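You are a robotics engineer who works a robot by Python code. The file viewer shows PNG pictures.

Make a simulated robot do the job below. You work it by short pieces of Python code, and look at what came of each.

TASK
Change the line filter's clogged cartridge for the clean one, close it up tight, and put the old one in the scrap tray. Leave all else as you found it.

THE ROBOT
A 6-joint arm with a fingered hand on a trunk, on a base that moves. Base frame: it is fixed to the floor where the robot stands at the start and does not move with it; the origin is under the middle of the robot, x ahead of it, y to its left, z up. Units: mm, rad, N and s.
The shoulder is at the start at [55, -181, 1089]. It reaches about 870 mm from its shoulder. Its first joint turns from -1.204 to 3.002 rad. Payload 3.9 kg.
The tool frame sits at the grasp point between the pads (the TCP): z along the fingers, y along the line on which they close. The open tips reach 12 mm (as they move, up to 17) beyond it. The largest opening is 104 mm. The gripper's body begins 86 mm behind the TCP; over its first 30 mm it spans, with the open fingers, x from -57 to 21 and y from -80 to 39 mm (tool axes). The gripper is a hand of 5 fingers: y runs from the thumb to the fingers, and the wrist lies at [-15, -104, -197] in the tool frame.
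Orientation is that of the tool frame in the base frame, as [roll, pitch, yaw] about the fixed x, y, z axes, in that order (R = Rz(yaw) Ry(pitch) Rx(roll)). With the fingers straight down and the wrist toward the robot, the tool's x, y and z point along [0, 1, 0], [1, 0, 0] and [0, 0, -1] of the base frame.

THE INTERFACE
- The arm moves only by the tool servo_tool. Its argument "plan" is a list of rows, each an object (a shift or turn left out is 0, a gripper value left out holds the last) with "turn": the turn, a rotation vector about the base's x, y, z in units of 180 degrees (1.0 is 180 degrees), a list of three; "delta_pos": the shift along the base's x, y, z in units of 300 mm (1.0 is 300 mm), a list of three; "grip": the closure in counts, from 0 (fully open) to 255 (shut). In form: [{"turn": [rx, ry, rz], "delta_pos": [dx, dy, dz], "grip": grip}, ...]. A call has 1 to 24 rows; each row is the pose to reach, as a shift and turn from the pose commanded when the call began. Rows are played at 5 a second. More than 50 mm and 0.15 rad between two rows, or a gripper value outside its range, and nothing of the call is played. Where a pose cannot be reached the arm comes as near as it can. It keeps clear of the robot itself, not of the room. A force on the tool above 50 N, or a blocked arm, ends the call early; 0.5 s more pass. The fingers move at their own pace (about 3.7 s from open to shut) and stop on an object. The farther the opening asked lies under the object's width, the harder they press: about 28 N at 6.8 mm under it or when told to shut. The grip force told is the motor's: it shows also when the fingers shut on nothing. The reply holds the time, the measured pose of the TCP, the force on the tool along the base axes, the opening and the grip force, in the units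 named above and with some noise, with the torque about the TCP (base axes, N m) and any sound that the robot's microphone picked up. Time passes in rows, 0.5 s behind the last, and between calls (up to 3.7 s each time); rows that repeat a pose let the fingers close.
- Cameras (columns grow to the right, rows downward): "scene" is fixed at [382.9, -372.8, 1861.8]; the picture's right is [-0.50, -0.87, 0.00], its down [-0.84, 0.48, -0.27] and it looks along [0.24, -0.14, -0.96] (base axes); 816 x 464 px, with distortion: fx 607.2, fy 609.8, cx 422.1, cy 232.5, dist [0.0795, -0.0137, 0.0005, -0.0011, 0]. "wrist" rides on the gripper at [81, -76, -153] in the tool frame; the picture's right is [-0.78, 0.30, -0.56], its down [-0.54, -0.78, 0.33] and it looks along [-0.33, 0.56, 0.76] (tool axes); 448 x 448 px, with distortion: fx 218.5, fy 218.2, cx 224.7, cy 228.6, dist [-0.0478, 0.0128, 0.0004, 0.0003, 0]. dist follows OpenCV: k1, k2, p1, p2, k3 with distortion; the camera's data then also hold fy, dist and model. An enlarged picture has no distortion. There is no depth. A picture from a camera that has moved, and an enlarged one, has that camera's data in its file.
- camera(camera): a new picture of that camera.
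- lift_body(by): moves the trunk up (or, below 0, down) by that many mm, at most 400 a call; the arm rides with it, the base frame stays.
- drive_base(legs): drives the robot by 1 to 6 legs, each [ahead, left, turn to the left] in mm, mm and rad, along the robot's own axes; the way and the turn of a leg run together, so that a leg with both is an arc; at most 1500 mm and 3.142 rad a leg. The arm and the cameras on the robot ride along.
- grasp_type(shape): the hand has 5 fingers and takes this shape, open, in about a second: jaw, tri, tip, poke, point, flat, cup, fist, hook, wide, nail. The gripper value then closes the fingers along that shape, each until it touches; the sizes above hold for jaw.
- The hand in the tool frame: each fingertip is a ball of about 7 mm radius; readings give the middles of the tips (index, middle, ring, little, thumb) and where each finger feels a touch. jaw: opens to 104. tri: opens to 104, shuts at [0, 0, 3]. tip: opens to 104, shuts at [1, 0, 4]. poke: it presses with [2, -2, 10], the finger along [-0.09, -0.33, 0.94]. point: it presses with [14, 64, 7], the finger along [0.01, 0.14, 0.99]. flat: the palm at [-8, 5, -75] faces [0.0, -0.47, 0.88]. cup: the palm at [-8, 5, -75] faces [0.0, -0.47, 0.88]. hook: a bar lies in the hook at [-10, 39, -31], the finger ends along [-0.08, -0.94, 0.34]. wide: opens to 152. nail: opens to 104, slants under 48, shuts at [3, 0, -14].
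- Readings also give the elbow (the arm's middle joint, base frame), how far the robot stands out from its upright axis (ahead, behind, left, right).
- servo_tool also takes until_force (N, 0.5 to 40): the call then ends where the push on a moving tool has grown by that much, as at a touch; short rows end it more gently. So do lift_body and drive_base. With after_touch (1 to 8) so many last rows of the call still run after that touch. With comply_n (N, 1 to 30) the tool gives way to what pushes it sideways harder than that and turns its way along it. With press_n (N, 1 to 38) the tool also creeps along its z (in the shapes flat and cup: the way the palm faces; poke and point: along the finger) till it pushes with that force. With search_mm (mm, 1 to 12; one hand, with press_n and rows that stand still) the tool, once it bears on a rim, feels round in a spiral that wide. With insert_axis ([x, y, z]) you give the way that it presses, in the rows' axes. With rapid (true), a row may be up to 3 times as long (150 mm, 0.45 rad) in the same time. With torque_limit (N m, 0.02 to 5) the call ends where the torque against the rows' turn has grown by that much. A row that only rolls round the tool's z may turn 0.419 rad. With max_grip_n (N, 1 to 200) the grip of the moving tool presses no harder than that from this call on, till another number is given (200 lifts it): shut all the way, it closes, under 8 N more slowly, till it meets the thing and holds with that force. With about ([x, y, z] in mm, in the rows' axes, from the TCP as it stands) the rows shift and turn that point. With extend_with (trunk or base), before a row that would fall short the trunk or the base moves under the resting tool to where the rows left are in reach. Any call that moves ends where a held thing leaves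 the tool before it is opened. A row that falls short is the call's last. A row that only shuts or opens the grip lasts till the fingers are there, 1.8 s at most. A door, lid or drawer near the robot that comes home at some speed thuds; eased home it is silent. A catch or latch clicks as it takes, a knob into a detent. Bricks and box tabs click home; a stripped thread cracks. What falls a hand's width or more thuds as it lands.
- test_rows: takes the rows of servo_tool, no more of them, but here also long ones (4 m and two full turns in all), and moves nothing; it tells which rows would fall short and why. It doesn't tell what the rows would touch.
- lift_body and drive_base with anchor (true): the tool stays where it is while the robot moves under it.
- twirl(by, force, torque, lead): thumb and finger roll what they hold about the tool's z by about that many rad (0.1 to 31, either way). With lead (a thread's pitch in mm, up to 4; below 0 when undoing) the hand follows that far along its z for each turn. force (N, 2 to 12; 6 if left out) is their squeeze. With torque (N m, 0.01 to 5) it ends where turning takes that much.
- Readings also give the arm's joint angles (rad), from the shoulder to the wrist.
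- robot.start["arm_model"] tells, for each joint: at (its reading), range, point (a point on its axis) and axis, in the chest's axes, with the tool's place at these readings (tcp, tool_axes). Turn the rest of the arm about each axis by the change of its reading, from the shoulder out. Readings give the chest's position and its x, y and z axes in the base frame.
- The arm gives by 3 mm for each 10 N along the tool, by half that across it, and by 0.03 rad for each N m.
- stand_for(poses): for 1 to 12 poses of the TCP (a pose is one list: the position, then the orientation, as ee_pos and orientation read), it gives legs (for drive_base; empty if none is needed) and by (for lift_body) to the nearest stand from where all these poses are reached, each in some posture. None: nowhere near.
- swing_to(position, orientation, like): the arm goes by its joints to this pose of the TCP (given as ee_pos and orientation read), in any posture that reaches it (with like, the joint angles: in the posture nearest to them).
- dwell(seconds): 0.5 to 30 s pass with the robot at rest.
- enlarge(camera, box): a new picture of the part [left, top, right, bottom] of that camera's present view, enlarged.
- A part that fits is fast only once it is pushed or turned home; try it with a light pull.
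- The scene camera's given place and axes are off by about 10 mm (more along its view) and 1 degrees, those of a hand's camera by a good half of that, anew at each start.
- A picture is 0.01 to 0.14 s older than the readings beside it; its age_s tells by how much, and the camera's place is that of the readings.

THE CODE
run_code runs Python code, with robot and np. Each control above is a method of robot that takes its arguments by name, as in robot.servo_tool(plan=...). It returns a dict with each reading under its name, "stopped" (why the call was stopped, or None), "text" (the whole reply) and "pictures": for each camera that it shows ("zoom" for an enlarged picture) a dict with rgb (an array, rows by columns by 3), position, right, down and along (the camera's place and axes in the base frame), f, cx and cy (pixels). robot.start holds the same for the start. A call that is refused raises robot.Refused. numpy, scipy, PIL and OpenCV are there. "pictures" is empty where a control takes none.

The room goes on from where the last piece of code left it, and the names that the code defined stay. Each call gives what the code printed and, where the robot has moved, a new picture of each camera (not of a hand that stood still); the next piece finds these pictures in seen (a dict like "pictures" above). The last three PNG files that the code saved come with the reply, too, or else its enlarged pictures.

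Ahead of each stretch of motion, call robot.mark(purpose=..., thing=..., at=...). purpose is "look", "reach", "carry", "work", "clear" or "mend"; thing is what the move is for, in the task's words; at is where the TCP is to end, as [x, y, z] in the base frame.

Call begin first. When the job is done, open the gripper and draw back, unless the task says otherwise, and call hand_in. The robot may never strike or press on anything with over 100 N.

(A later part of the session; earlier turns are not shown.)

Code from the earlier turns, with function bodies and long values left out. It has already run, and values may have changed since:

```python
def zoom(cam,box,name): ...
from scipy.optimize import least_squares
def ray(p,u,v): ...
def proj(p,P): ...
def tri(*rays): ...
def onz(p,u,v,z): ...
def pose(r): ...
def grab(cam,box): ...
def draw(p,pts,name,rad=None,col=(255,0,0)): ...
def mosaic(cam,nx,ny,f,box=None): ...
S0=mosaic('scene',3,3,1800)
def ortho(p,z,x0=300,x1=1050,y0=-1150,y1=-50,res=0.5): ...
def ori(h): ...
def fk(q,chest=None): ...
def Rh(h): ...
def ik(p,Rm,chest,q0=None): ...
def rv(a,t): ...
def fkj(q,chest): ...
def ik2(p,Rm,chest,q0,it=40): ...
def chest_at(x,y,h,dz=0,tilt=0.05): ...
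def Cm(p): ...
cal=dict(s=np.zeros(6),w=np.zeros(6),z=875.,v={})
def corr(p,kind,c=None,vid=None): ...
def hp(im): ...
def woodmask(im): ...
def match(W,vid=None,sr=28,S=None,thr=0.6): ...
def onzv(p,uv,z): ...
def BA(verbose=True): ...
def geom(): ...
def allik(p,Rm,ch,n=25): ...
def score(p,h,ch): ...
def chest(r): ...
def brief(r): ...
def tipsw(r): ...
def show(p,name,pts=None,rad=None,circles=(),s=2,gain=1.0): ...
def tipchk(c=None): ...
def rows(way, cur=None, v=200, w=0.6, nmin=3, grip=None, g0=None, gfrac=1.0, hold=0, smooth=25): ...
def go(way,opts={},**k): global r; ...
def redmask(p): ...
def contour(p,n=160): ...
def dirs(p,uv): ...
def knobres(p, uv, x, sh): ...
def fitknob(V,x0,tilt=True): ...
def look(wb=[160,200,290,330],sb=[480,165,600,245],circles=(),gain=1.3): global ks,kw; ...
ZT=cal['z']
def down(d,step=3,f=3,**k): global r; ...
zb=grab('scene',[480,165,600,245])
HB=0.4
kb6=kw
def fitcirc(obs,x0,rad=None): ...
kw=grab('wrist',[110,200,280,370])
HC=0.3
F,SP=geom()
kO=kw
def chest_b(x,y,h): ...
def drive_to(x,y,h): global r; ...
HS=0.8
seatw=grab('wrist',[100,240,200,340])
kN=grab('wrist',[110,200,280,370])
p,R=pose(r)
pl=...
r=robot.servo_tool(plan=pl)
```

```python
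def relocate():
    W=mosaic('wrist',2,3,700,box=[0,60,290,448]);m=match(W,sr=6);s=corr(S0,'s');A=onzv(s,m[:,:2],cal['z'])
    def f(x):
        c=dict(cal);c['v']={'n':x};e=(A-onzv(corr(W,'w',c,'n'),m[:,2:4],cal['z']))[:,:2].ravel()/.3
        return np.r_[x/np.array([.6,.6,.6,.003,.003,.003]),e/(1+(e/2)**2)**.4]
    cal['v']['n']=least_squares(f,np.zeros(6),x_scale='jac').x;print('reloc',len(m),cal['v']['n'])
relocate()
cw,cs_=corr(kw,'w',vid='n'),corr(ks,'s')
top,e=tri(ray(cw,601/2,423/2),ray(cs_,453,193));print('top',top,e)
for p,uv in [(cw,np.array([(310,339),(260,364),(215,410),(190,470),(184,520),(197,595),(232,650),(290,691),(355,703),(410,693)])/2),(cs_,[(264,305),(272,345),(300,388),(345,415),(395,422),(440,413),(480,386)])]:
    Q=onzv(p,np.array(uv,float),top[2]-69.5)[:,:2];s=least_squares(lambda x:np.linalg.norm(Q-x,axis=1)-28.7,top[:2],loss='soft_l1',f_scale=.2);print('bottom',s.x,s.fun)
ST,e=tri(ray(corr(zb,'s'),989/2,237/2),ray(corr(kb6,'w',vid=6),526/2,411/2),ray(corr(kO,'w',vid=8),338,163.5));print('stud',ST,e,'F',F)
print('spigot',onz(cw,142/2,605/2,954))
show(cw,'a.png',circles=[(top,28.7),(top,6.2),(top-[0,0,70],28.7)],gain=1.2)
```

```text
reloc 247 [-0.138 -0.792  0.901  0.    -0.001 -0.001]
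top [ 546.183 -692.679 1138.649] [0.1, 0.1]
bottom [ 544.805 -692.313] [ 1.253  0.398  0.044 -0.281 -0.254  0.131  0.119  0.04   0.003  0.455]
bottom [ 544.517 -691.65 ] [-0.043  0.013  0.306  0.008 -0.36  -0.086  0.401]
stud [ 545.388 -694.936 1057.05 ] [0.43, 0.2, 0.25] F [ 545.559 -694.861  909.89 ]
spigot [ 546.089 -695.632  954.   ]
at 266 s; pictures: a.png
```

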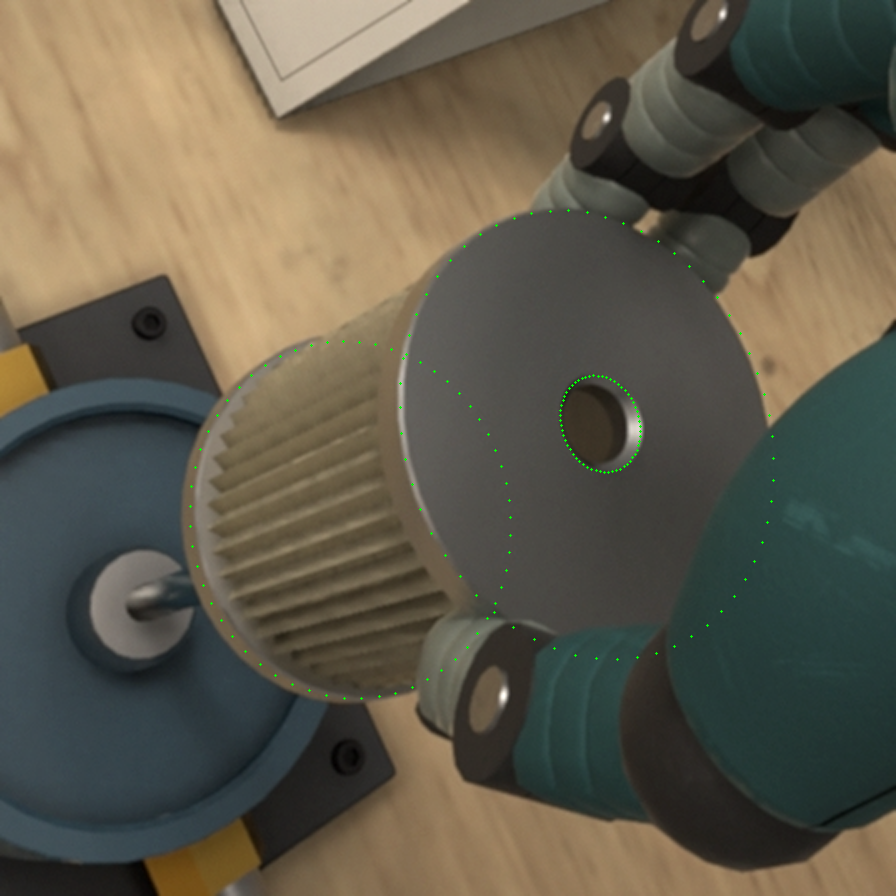

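```python
def slide(dxy,dz,turn=(0,0,0),step=5,f=4,ncorr=2,**k):
    global r
    n=max(ncorr,int(np.ceil(dz/step)));pl=[]
    for i in range(n):
        a=min(1,(i+1)/ncorr);pl.append(dict(delta_pos=[a*dxy[0]/300,a*dxy[1]/300,-dz*(i+1)/n/300],turn=(a*np.array(turn)/np.pi).tolist()))
    r=robot.servo_tool(plan=pl,until_force=f,**k);brief(r)
slide([-0.5,-2.2],72,turn=(-0.007,-0.014,0))
look(wb=[140,205,270,335],sb=[490,150,610,230])
```

```text
t 269.5 pos [544.4, -696.9, 1059.2] ori [3.14, 0.003, 1.874] F [0.8, -0.6, -0.8] T [-0.02, -0.01, 0.01] w 44.3 g 20.5 stopped None
    fingertips: [[8.5, 30.8, 4.0], [-8.8, 31.1, 3.5], [-25.3, -3.3, -66.5], [-36.8, -4.9, -71.3], [0.5, -31.1, 2.7]]
    touch: [[7.6, 27.0, 3.1], [-7.6, 27.0, 3.4], -, -, [0.9, -27.4, 0.5]]
    joint angles: [0.646, 0.763, 0.0, 1.44, 1.023, -1.543, -0.475]
    joints allow a turn about the tool's z of: [2.793, -0.873]
at 270 s; pictures: scene, wrist, a.png, b.png
```

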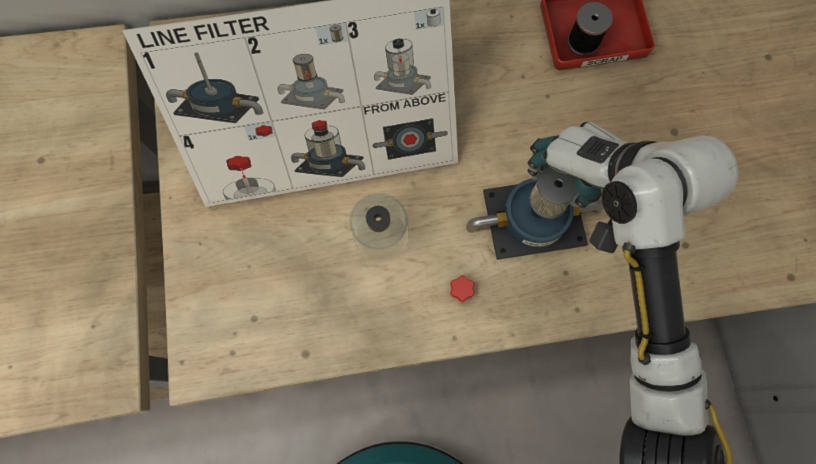

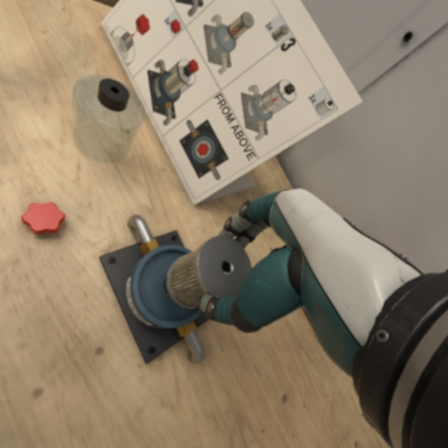

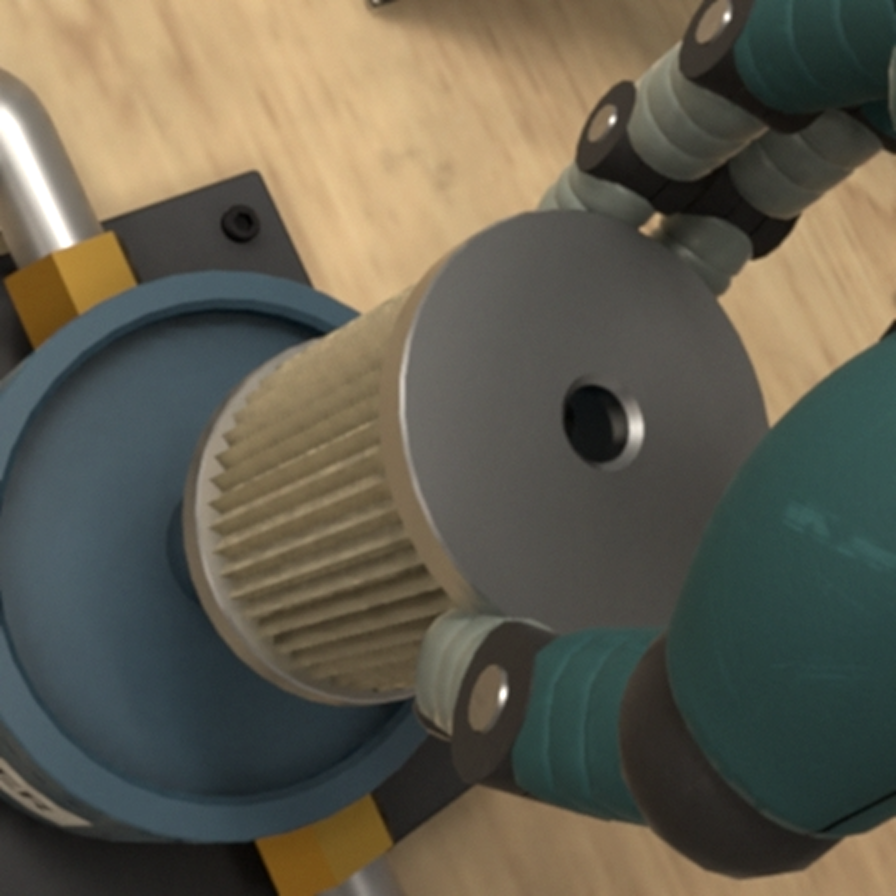

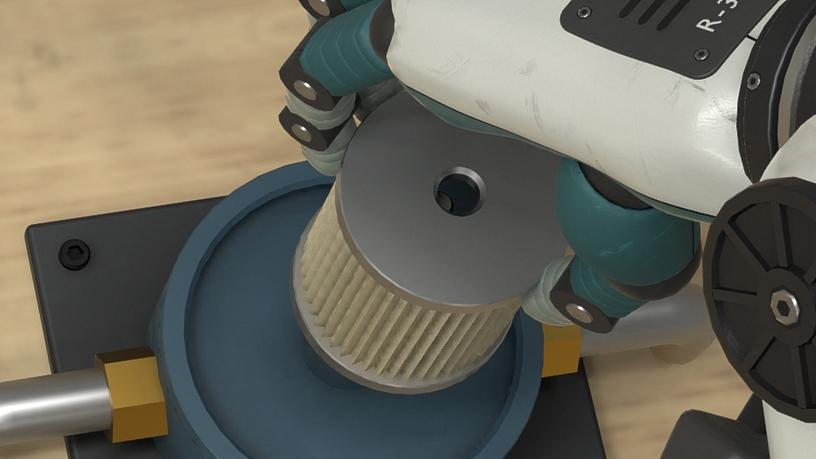

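```python
relocate()
cw,cs_=corr(kw,'w',vid='n'),corr(ks,'s')
top,e=tri(ray(cw,603/2,423/2),ray(cs_,460,191));print('top',top,e)
AXS=np.array([545.45,-694.9]);d=AXS-top[:2];print(d)
assert np.linalg.norm(d)<4
slide(d,21,step=3,f=4,ncorr=1)
look(wb=[140,205,270,335],sb=[490,150,610,230])
```

```text
reloc 155 [-0.548 -0.753  0.264  0.     0.001  0.001]
top [ 543.528 -697.183 1067.139] [0.09, 0.09]
[1.922 2.283]
t 271.5 pos [545.3, -696.1, 1038.1] ori [3.14, 0.003, 1.872] F [0.5, -0.3, -0.3] T [-0.01, 0.01, -0.02] w 44.0 g 20.0 stopped None
    fingertips: [[8.5, 30.8, 4.0], [-8.8, 31.1, 3.5], [-25.3, -3.3, -66.5], [-36.8, -4.9, -71.3], [-0.2, -31.2, 2.6]]
    touch: [[7.6, 26.4, 4.1], [-6.8, 27.0, 3.4], -, -, [0.7, -25.9, 1.1]]
    joint angles: [0.616, 0.742, 0.0, 1.424, 1.005, -1.503, -0.494]
    joints allow a turn about the tool's z of: [2.793, -0.698]
at 271 s; pictures: scene, wrist, a.png, b.png
```

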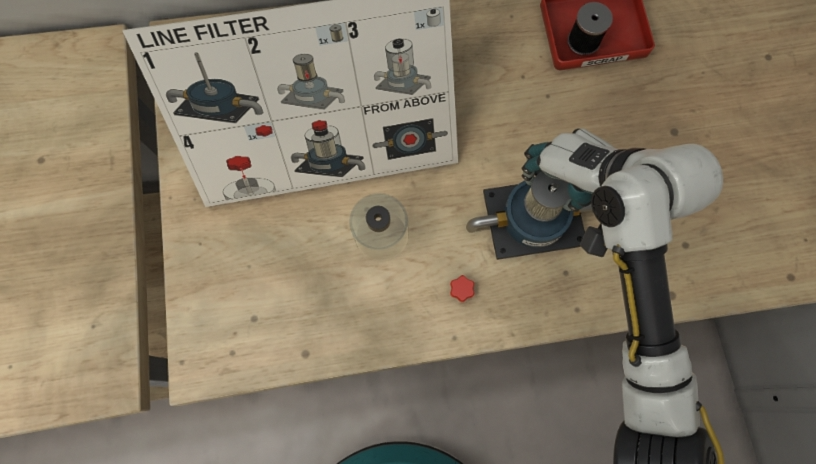

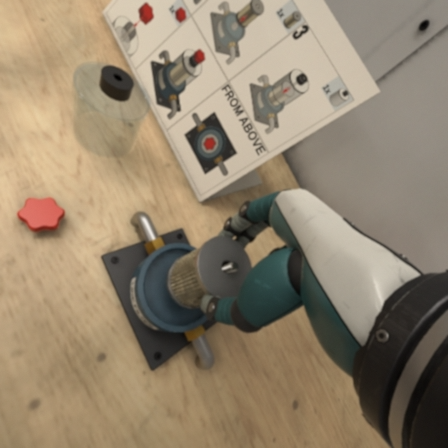

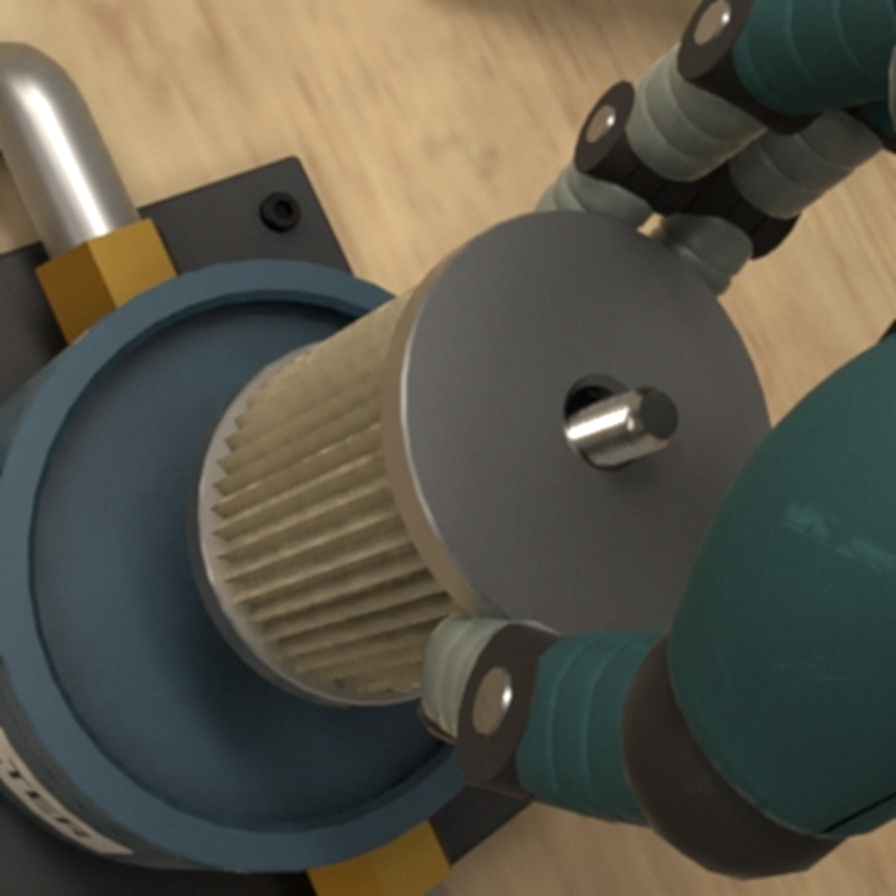

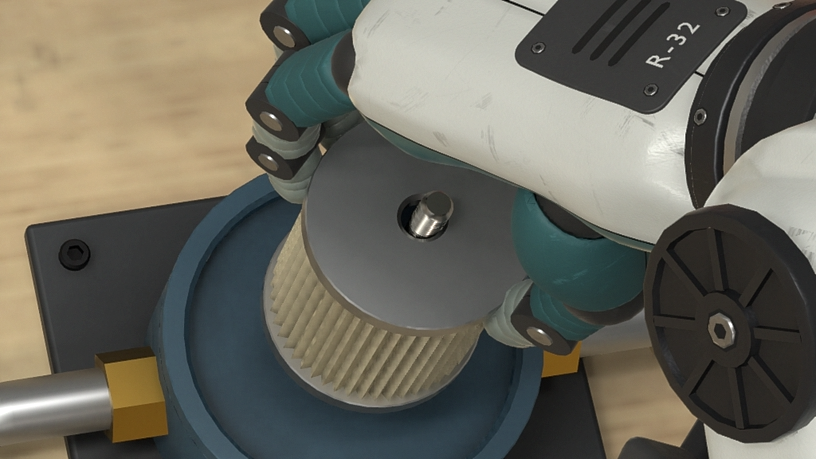

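```python
slide([-0.5,0],38,step=3.5,f=9)
look(wb=[120,200,270,350])
```

```text
t 274.5 pos [547.5, -696.8, 1007.0] ori [3.132, 0.006, 1.871] F [-0.7, 0.8, 1.8] T [0.03, -0.05, 0.0] w 43.9 g 19.9 stopped stopped in row 11: the force on the tool changed by as much as was asked; the commanded pose now lies on the row's line, as far along as the tool got
    fingertips: [[8.5, 30.8, 4.0], [-8.8, 31.1, 3.5], [-25.3, -3.3, -66.5], [-36.8, -4.9, -71.3], [-0.2, -31.2, 2.6]]
    touch: [[8.5, 27.3, 4.2], [-6.6, 26.9, 3.4], -, -, [1.2, -26.6, 0.4]]
    joint angles: [0.569, 0.728, 0.0, 1.395, 1.004, -1.431, -0.532]
    joints allow a turn about the tool's z of: [2.793, -0.698]
    stopped in row 11: the force on the tool changed by as much as was asked; the commanded pose now lies on the row's line, as far along as the tool got
at 275 s; pictures: scene, wrist, a.png, b.png
```

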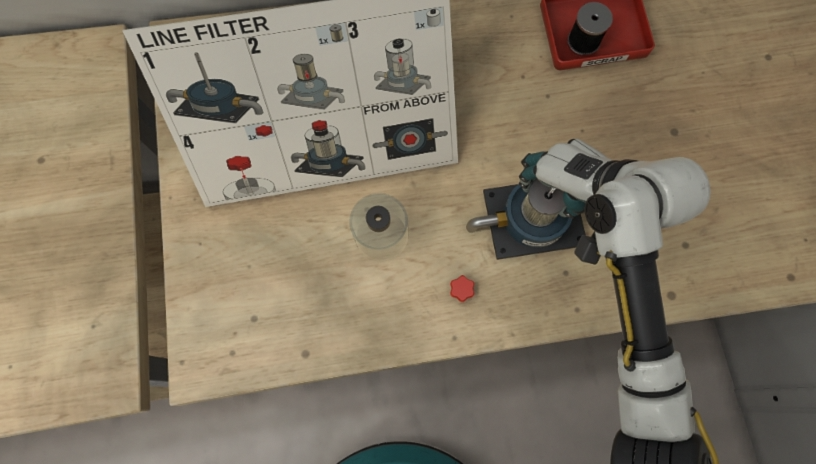

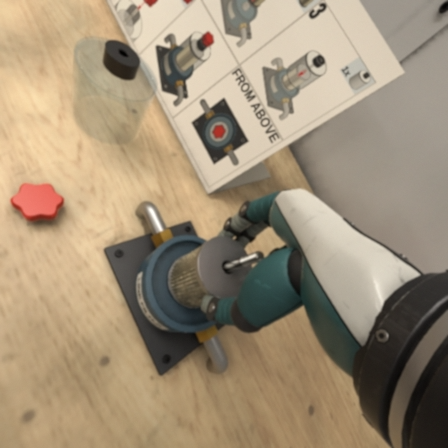

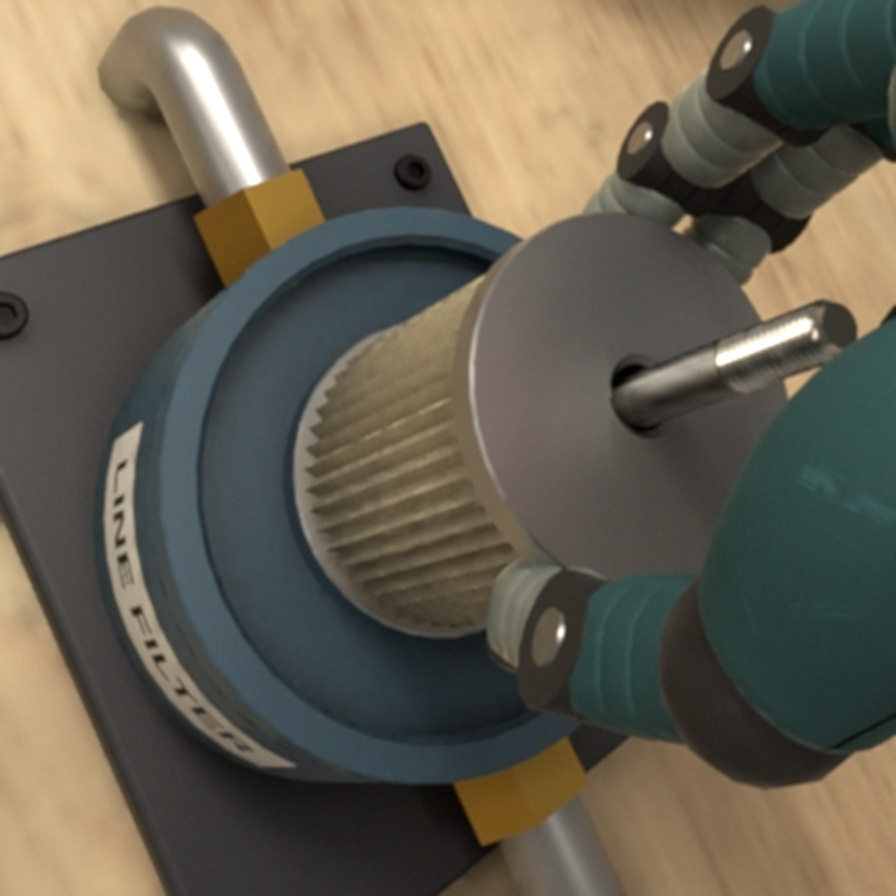

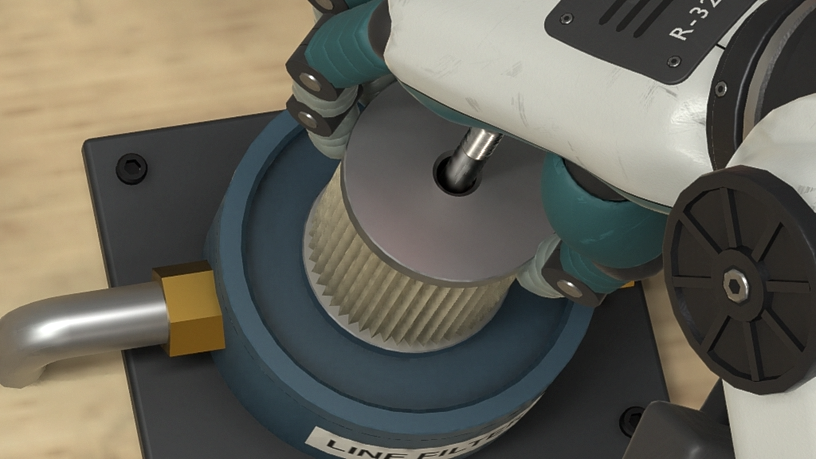

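```python
sb_=grab('scene',[330,185,430,255]);show(sb_,'c.png',s=1,gain=1.4)
robot.mark(purpose='clear',thing='clean cartridge',at=[F[0],F[1],1085])
r=robot.servo_tool(plan=[dict(grip=80)]);brief(r)
robot.mark(purpose='reach',thing='bowl',at=[644,-462,996])
p,R=pose(r)
pl=rows([([p[0],p[1],1088],None),([590,-600,1088],None),([644,-462,1050],Rh(HB)),([644,-462,1020],None)],v=200,smooth=30)
for i,row in enumerate(pl): row['grip']=80 if i<6 else 125
r=robot.servo_tool(plan=pl);brief(r)
look(wb=[140,205,270,335])
```

```text
t 275.9 pos [545.6, -695.9, 1004.7] ori [3.136, 0.004, 1.872] F [0.3, 0.6, 0.3] T [-0.02, -0.04, -0.01] w 73.2 g 0.2 stopped None
    mean force: [-0.09, -0.08, 0.76]
    fingertips: [[9.1, 43.2, 4.6], [-9.5, 43.1, 3.7], [-25.5, -6.0, -56.6], [-36.5, -8.1, -63.4], [-0.9, -44.1, 2.4]]
    joint angles: [0.564, 0.726, 0.0, 1.398, 1.002, -1.431, -0.531]
    joints allow a turn about the tool's z of: [2.793, -0.698]
t 278.5 pos [645.9, -462.0, 1021.0] ori [3.139, 0.0, 1.969] F [-0.3, 0.2, 0.2] T [-0.05, 0.0, 0.02] w 52.8 g 0.1 stopped None
    fingertips: [[9.5, 32.9, 4.4], [-9.5, 33.7, 2.7], [-24.5, -6.7, -54.6], [-36.7, -7.9, -62.1], [0.8, -34.3, 2.3]]
    joint angles: [0.707, 0.098, 0.0, 1.497, 0.415, -1.625, -0.442]
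    joints allow a turn about the tool's z of: [2.443, -1.047]
at 279 s; pictures: scene, wrist, c.png, a.png, b.png
```

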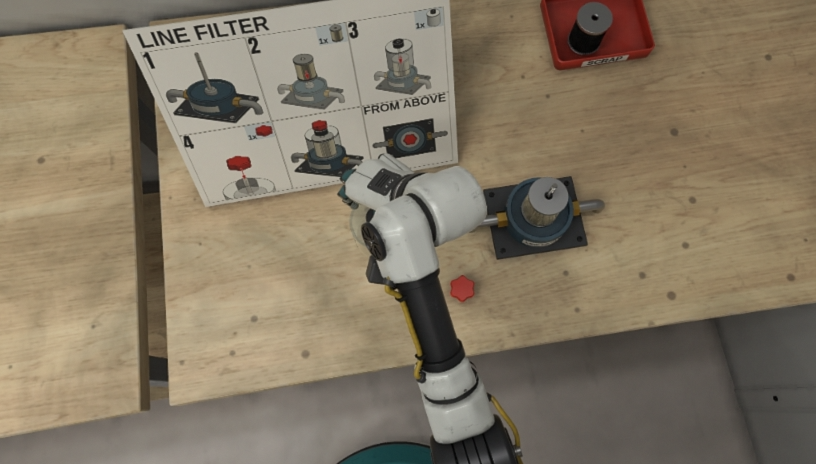

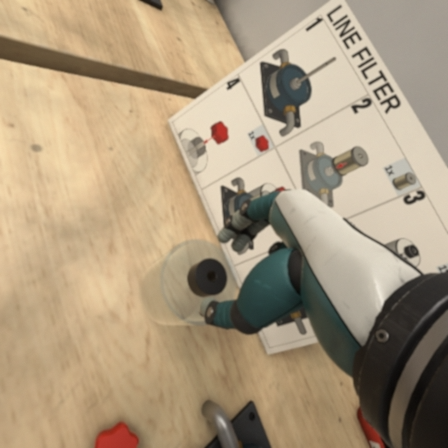

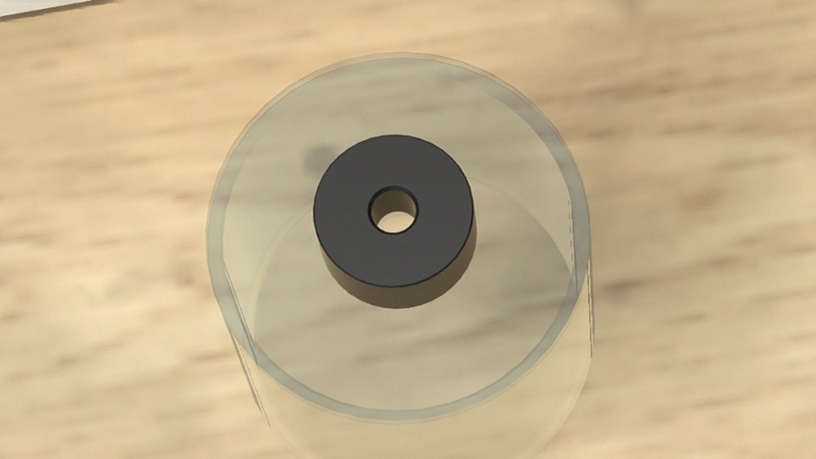

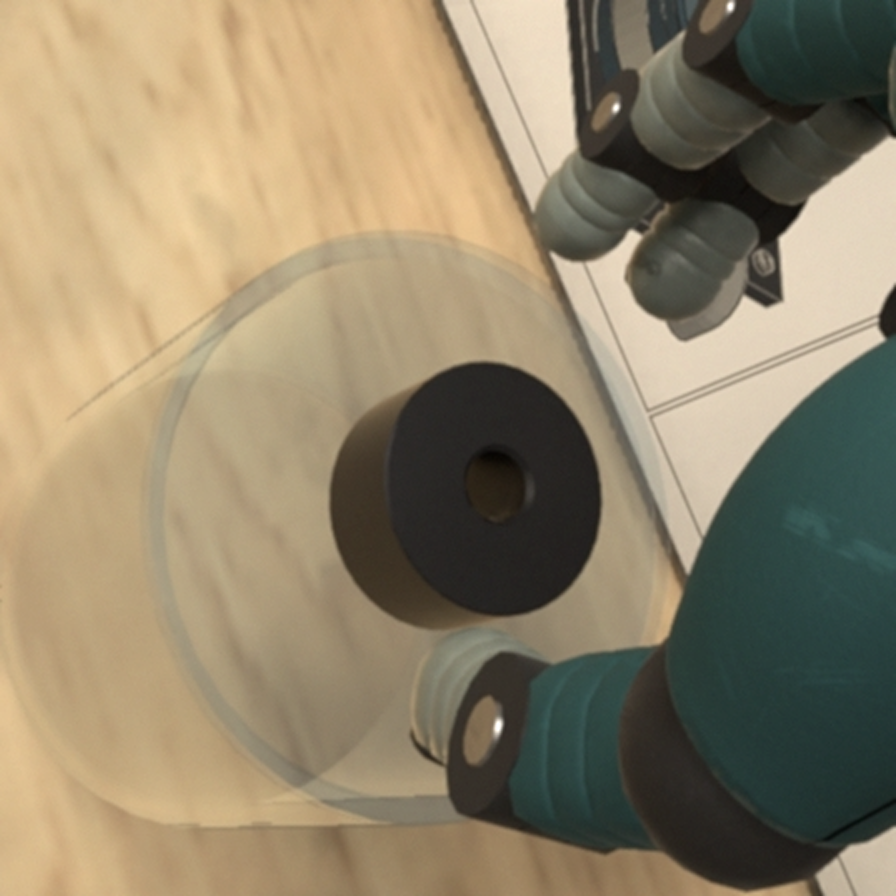

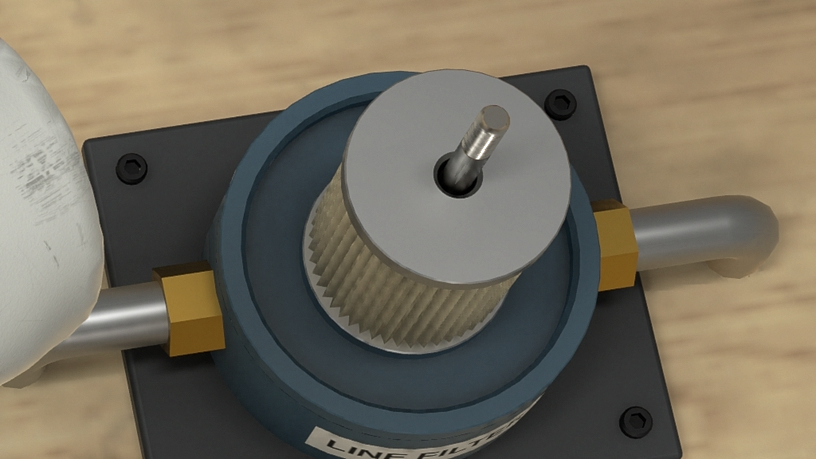

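```python
B,e=tri(ray(corr(sb_,'s'),393.5,210),ray(corr(kw,'w'),499/2,483/2));print(B,e)
go([([B[0],B[1],B[2]-4.5],Rh(HB))],v=60,grip=140)
r=robot.servo_tool(plan=[dict(grip=255)],max_grip_n=22);brief(r)
kB2=grab('wrist',[110,200,280,370]);rB2=r;show(kB2,'c.png',gain=1.3)
p,R=pose(r)
pl=rows([([p[0],p[1],1060],None),([615,-520,1165],None),([580,-600,1178],None),([AXS[0],AXS[1],1178],Rh(0.35)),([AXS[0],AXS[1],1125],None)],v=170,smooth=28);print(robot.test_rows(plan=pl)['text'])
print(np.array([p+np.array(x['delta_pos'])*300 for x in pl]).round())
```

```text
[ 642.362 -462.474 1003.982] [0.14, 0.14]
4 rows
t 279.6 pos [640.6, -461.9, 997.4] ori [-3.136, 0.004, 1.969] F [0.1, 0.7, -0.7] T [-0.01, 0.03, 0.0] w 45.3 g 0.1 stopped None
    fingertips: [[7.8, 30.4, 3.9], [-9.3, 29.8, 3.7], [-24.5, -6.7, -54.6], [-36.0, -8.3, -61.2], [0.1, -30.5, 3.5]]
    joint angles: [0.67, 0.099, 0.0, 1.489, 0.41, -1.587, -0.461]
    joints allow a turn about the tool's z of: [2.618, -1.047]
t 281.2 pos [640.5, -462.0, 997.4] ori [-3.136, 0.004, 1.969] F [-0.7, 0.2, 0.6] T [0.0, 0.01, -0.01] w 28.4 g 15.5 stopped None
    mean force: [0.13, 0.07, -0.12]
    fingertips: [[8.4, 19.5, 3.5], [-8.2, 22.4, 2.4], [-24.8, -7.1, -59.5], [-35.8, -7.7, -67.3], [0.1, -22.2, 2.7]]
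    touch: [[7.4, 14.7, 4.2], [-6.2, 17.6, 3.4], -, -, [-0.6, -17.4, 3.4]]
    joint angles: [0.668, 0.099, 0.0, 1.491, 0.412, -1.587, -0.461]
    joints allow a turn about the tool's z of: [2.618, -1.047]
every row is in reach
fingertips at the last pose, as now bent (base frame): [[561.0, -680.0, 1123.0], [570.0, -695.0, 1124.0], [549.0, -721.0, 1187.0], [552.0, -732.0, 1193.0], [526.0, -703.0, 1123.0]]
[[ 640. -462. 1010.]
 [ 640. -462. 1035.]
 [ 638. -468. 1068.]
 [ 631. -483. 1097.]
 [ 624. -499. 1126.]
 [ 617. -516. 1154.]
 [ 605. -543. 1169.]
 [ 591. -574. 1174.]
 [ 579. -605. 1177.]
 [ 567. -636. 1178.]
 [ 555. -668. 1178.]
 [ 546. -693. 1162.]
 [ 545. -695. 1137.]
 [ 545. -695. 1125.]]
at 281 s; pictures: scene, wrist, c.png
```

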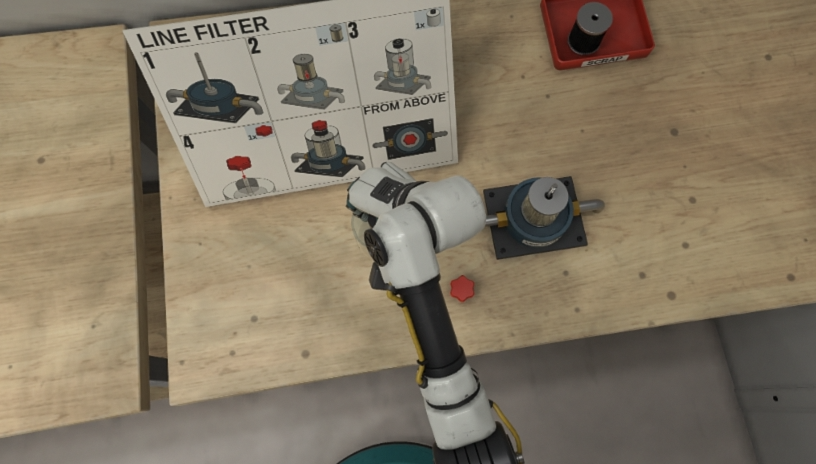

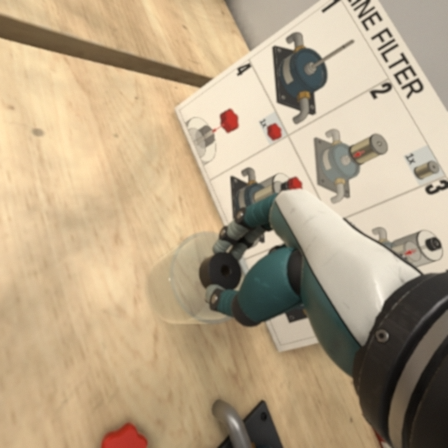

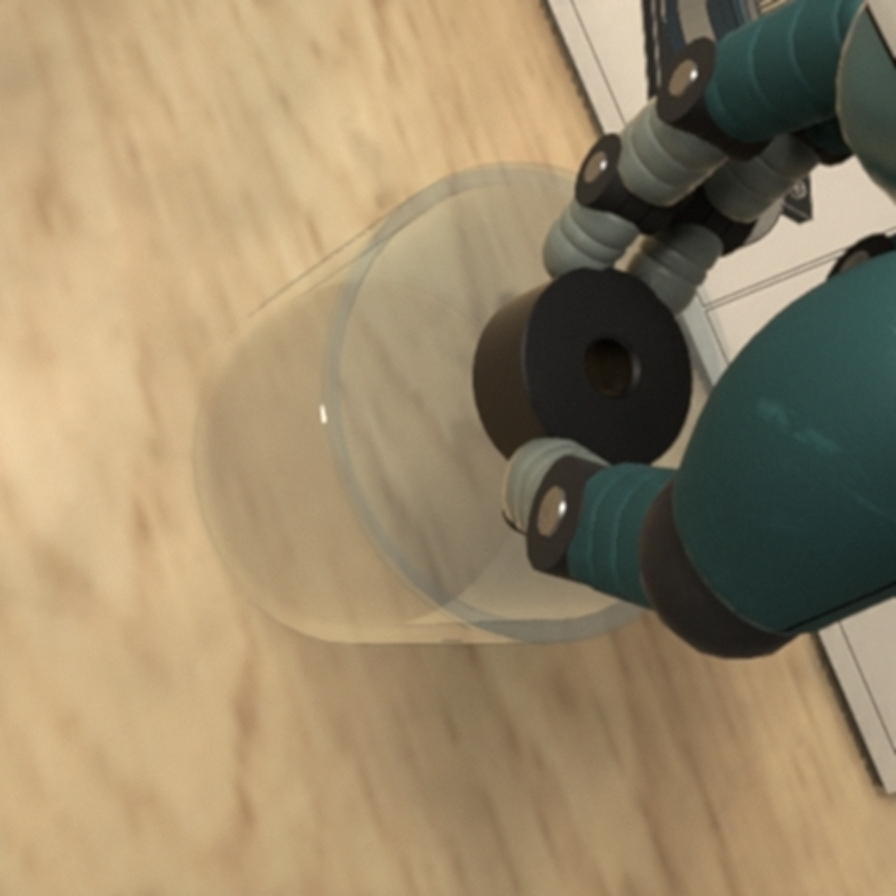

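```python
robot.mark(purpose='carry',thing='bowl (back onto the filter)',at=[AXS[0],AXS[1],1040])
r=robot.servo_tool(plan=pl);brief(r)
look(wb=[135,205,265,335],sb=[495,130,625,230])
relocate()
```

```text
t 284.5 pos [547.7, -696.3, 1127.2] ori [3.138, 0.001, 1.926] F [0.1, -0.1, -2.4] T [-0.01, 0.0, -0.03] w 25.0 g 22.2 stopped None
    fingertips: [[10.0, 17.2, 4.8], [-9.1, 21.1, 3.1], [-24.9, -3.8, -66.8], [-36.7, -5.1, -70.5], [0.1, -22.2, 2.7]]
    touch: [[8.2, 14.6, 3.8], [-6.6, 16.6, 3.0], -, -, [0.8, -16.7, 2.4]]
    joint angles: [0.812, 0.757, 0.0, 1.421, 1.035, -1.705, -0.483]
    joints allow a turn about the tool's z of: [2.269, -0.698]
reloc 274 [-0.34  -0.387 -0.046 -0.    -0.    -0.002]
at 284 s; pictures: scene, wrist, a.png, b.png
```

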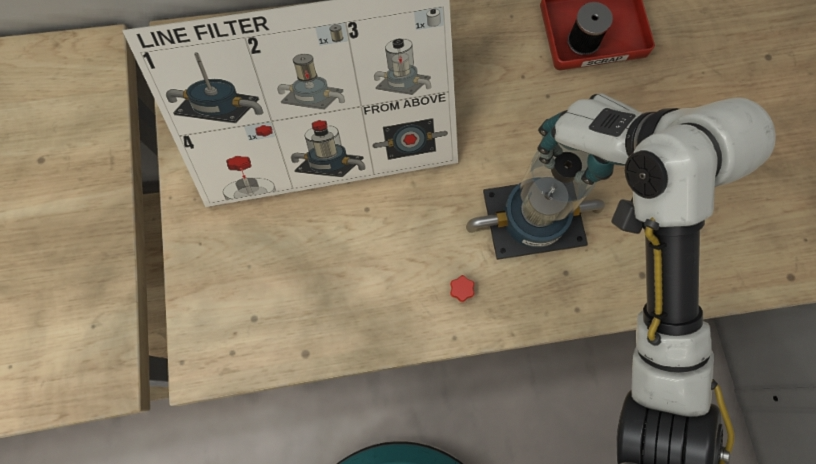

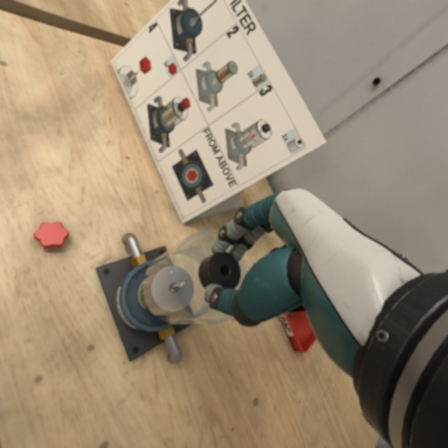

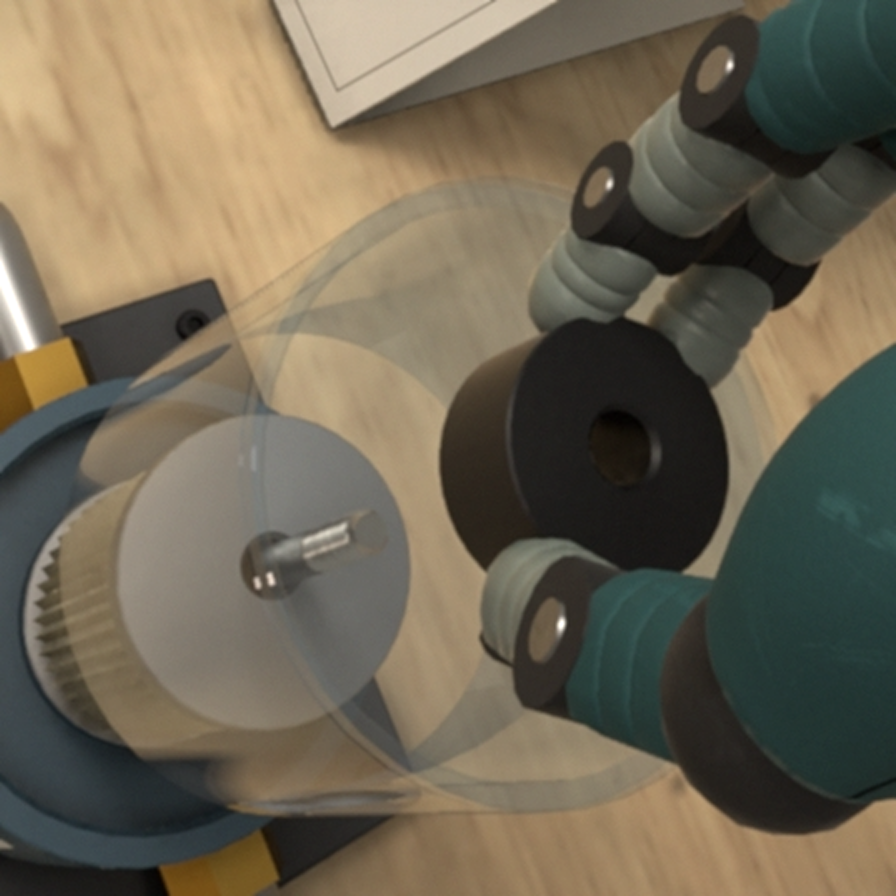

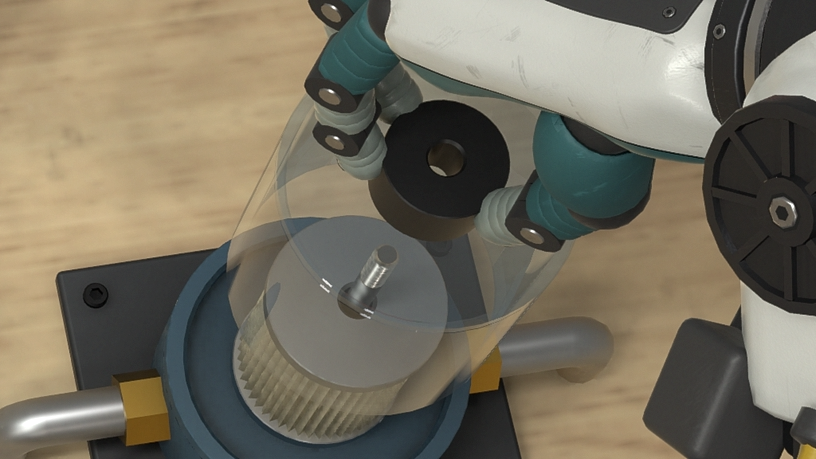

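```python
cw,cs_=corr(kw,'w',vid='n'),corr(ks,'s')
top,e=tri(ray(cw,625/2,448/2),ray(cs_,446,158));print('top',top,e)
print('stud',tri(ray(cw,371/2,529/2),ray(cs_,386,254)))
for p,uv in [(cw,np.array([(135,385),(105,415),(80,465),(66,540),(72,610),(100,700),(150,765),(230,806)])/2),(cs_,[(227,270),(231,305),(380,415),(410,411),(440,398),(470,372)])]:
    Q=onzv(p,np.array(uv,float),top[2]-100)[:,:2];s=least_squares(lambda x:np.linalg.norm(Q-x,axis=1)-44,top[:2],loss='soft_l1',f_scale=.3);print('rim',s.x,s.fun)
cc=[(top,17.8),(top-[0,0,16],17.8),(top-[0,0,17],44),(top-[0,0,100],44)]
show(cw,'a.png',circles=cc,gain=1.2);show(cs_,'b.png',circles=cc,gain=1.3)
```

```text
top [ 547.43  -697.179 1128.063] [0.16, 0.16]
stud (array([ 545.727, -694.714, 1057.088]), [0.17, 0.17])
rim [ 547.744 -695.749] [-0.087  0.648  0.381 -0.304 -0.845 -0.119  0.444  0.094]
rim [ 547.071 -695.997] [-0.118 -0.143  0.247  0.271 -0.234 -1.167]
at 284 s; pictures: a.png, b.png
```

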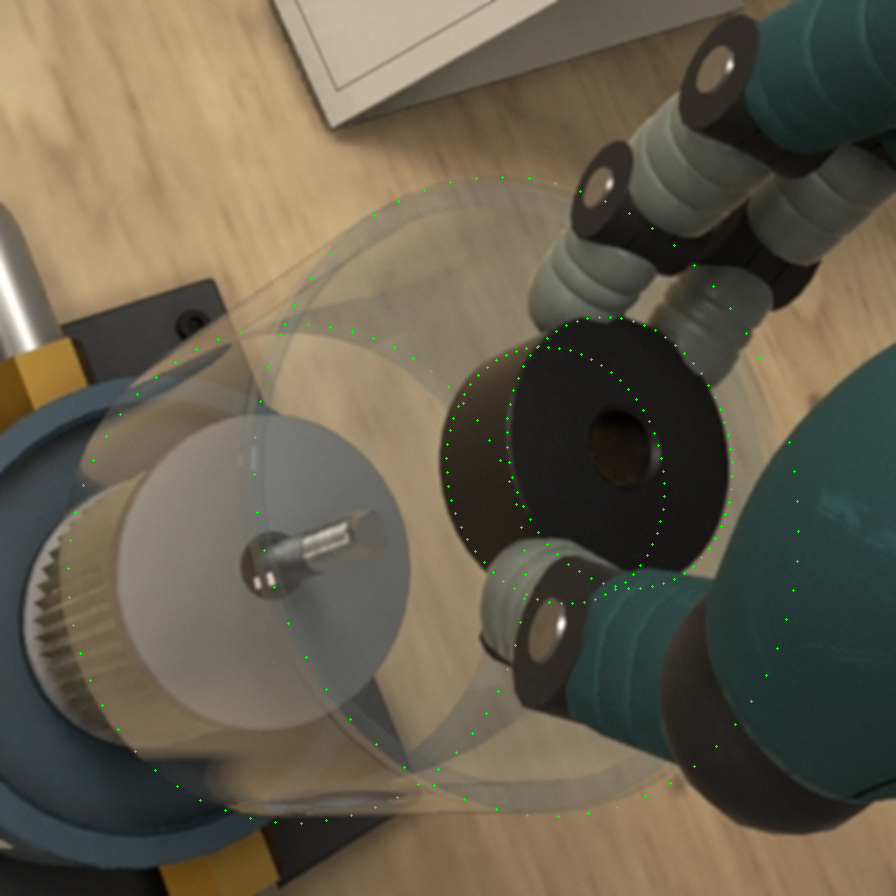

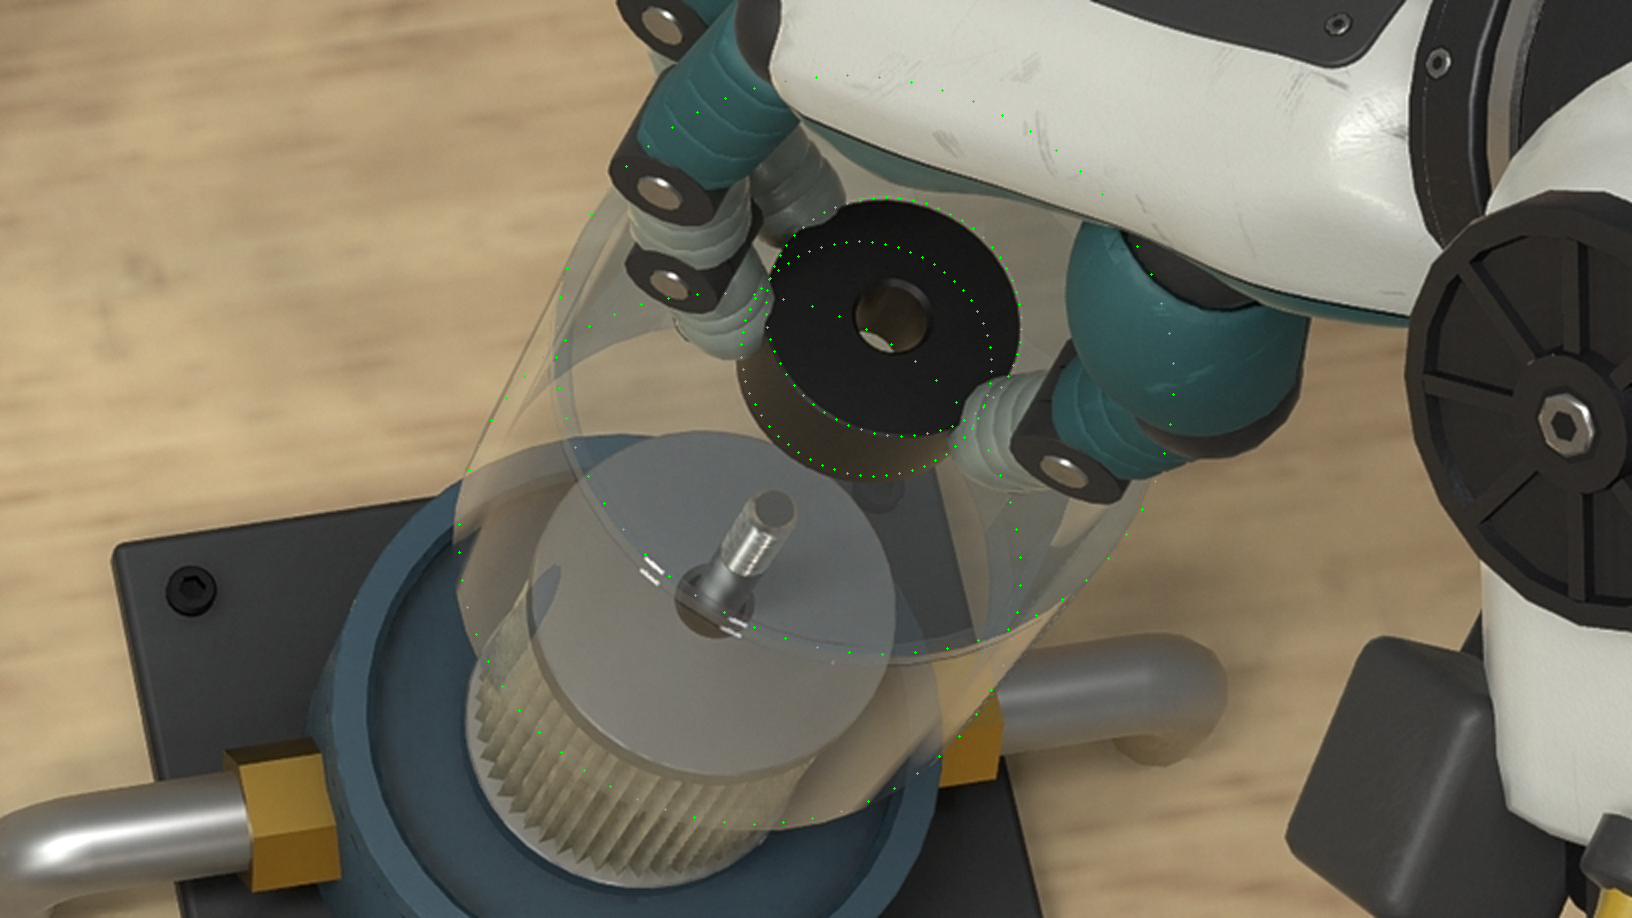

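```python
slide([-1.3,2.2],43,step=5,f=4)
look(wb=[135,205,265,335],sb=[490,150,610,230]);relocate()
```

```text
t 286.6 pos [544.3, -692.1, 1083.4] ori [3.138, 0.001, 1.926] F [0.7, 0.8, -1.8] T [0.0, 0.0, -0.01] w 25.3 g 22.0 stopped None
    fingertips: [[8.3, 18.9, 4.2], [-9.1, 21.1, 3.1], [-24.9, -3.8, -66.8], [-36.7, -5.1, -70.5], [2.2, -21.4, 2.5]]
    touch: [[5.9, 15.4, 4.0], [-6.9, 17.5, 2.3], -, -, [1.8, -18.1, 3.9]]
    joint angles: [0.703, 0.761, 0.0, 1.442, 1.049, -1.613, -0.497]
    joints allow a turn about the tool's z of: [2.443, -0.698]
reloc 224 [ 0.105 -1.174 -1.324  0.     0.    -0.001]
at 287 s; pictures: scene, wrist, a.png, b.png
```

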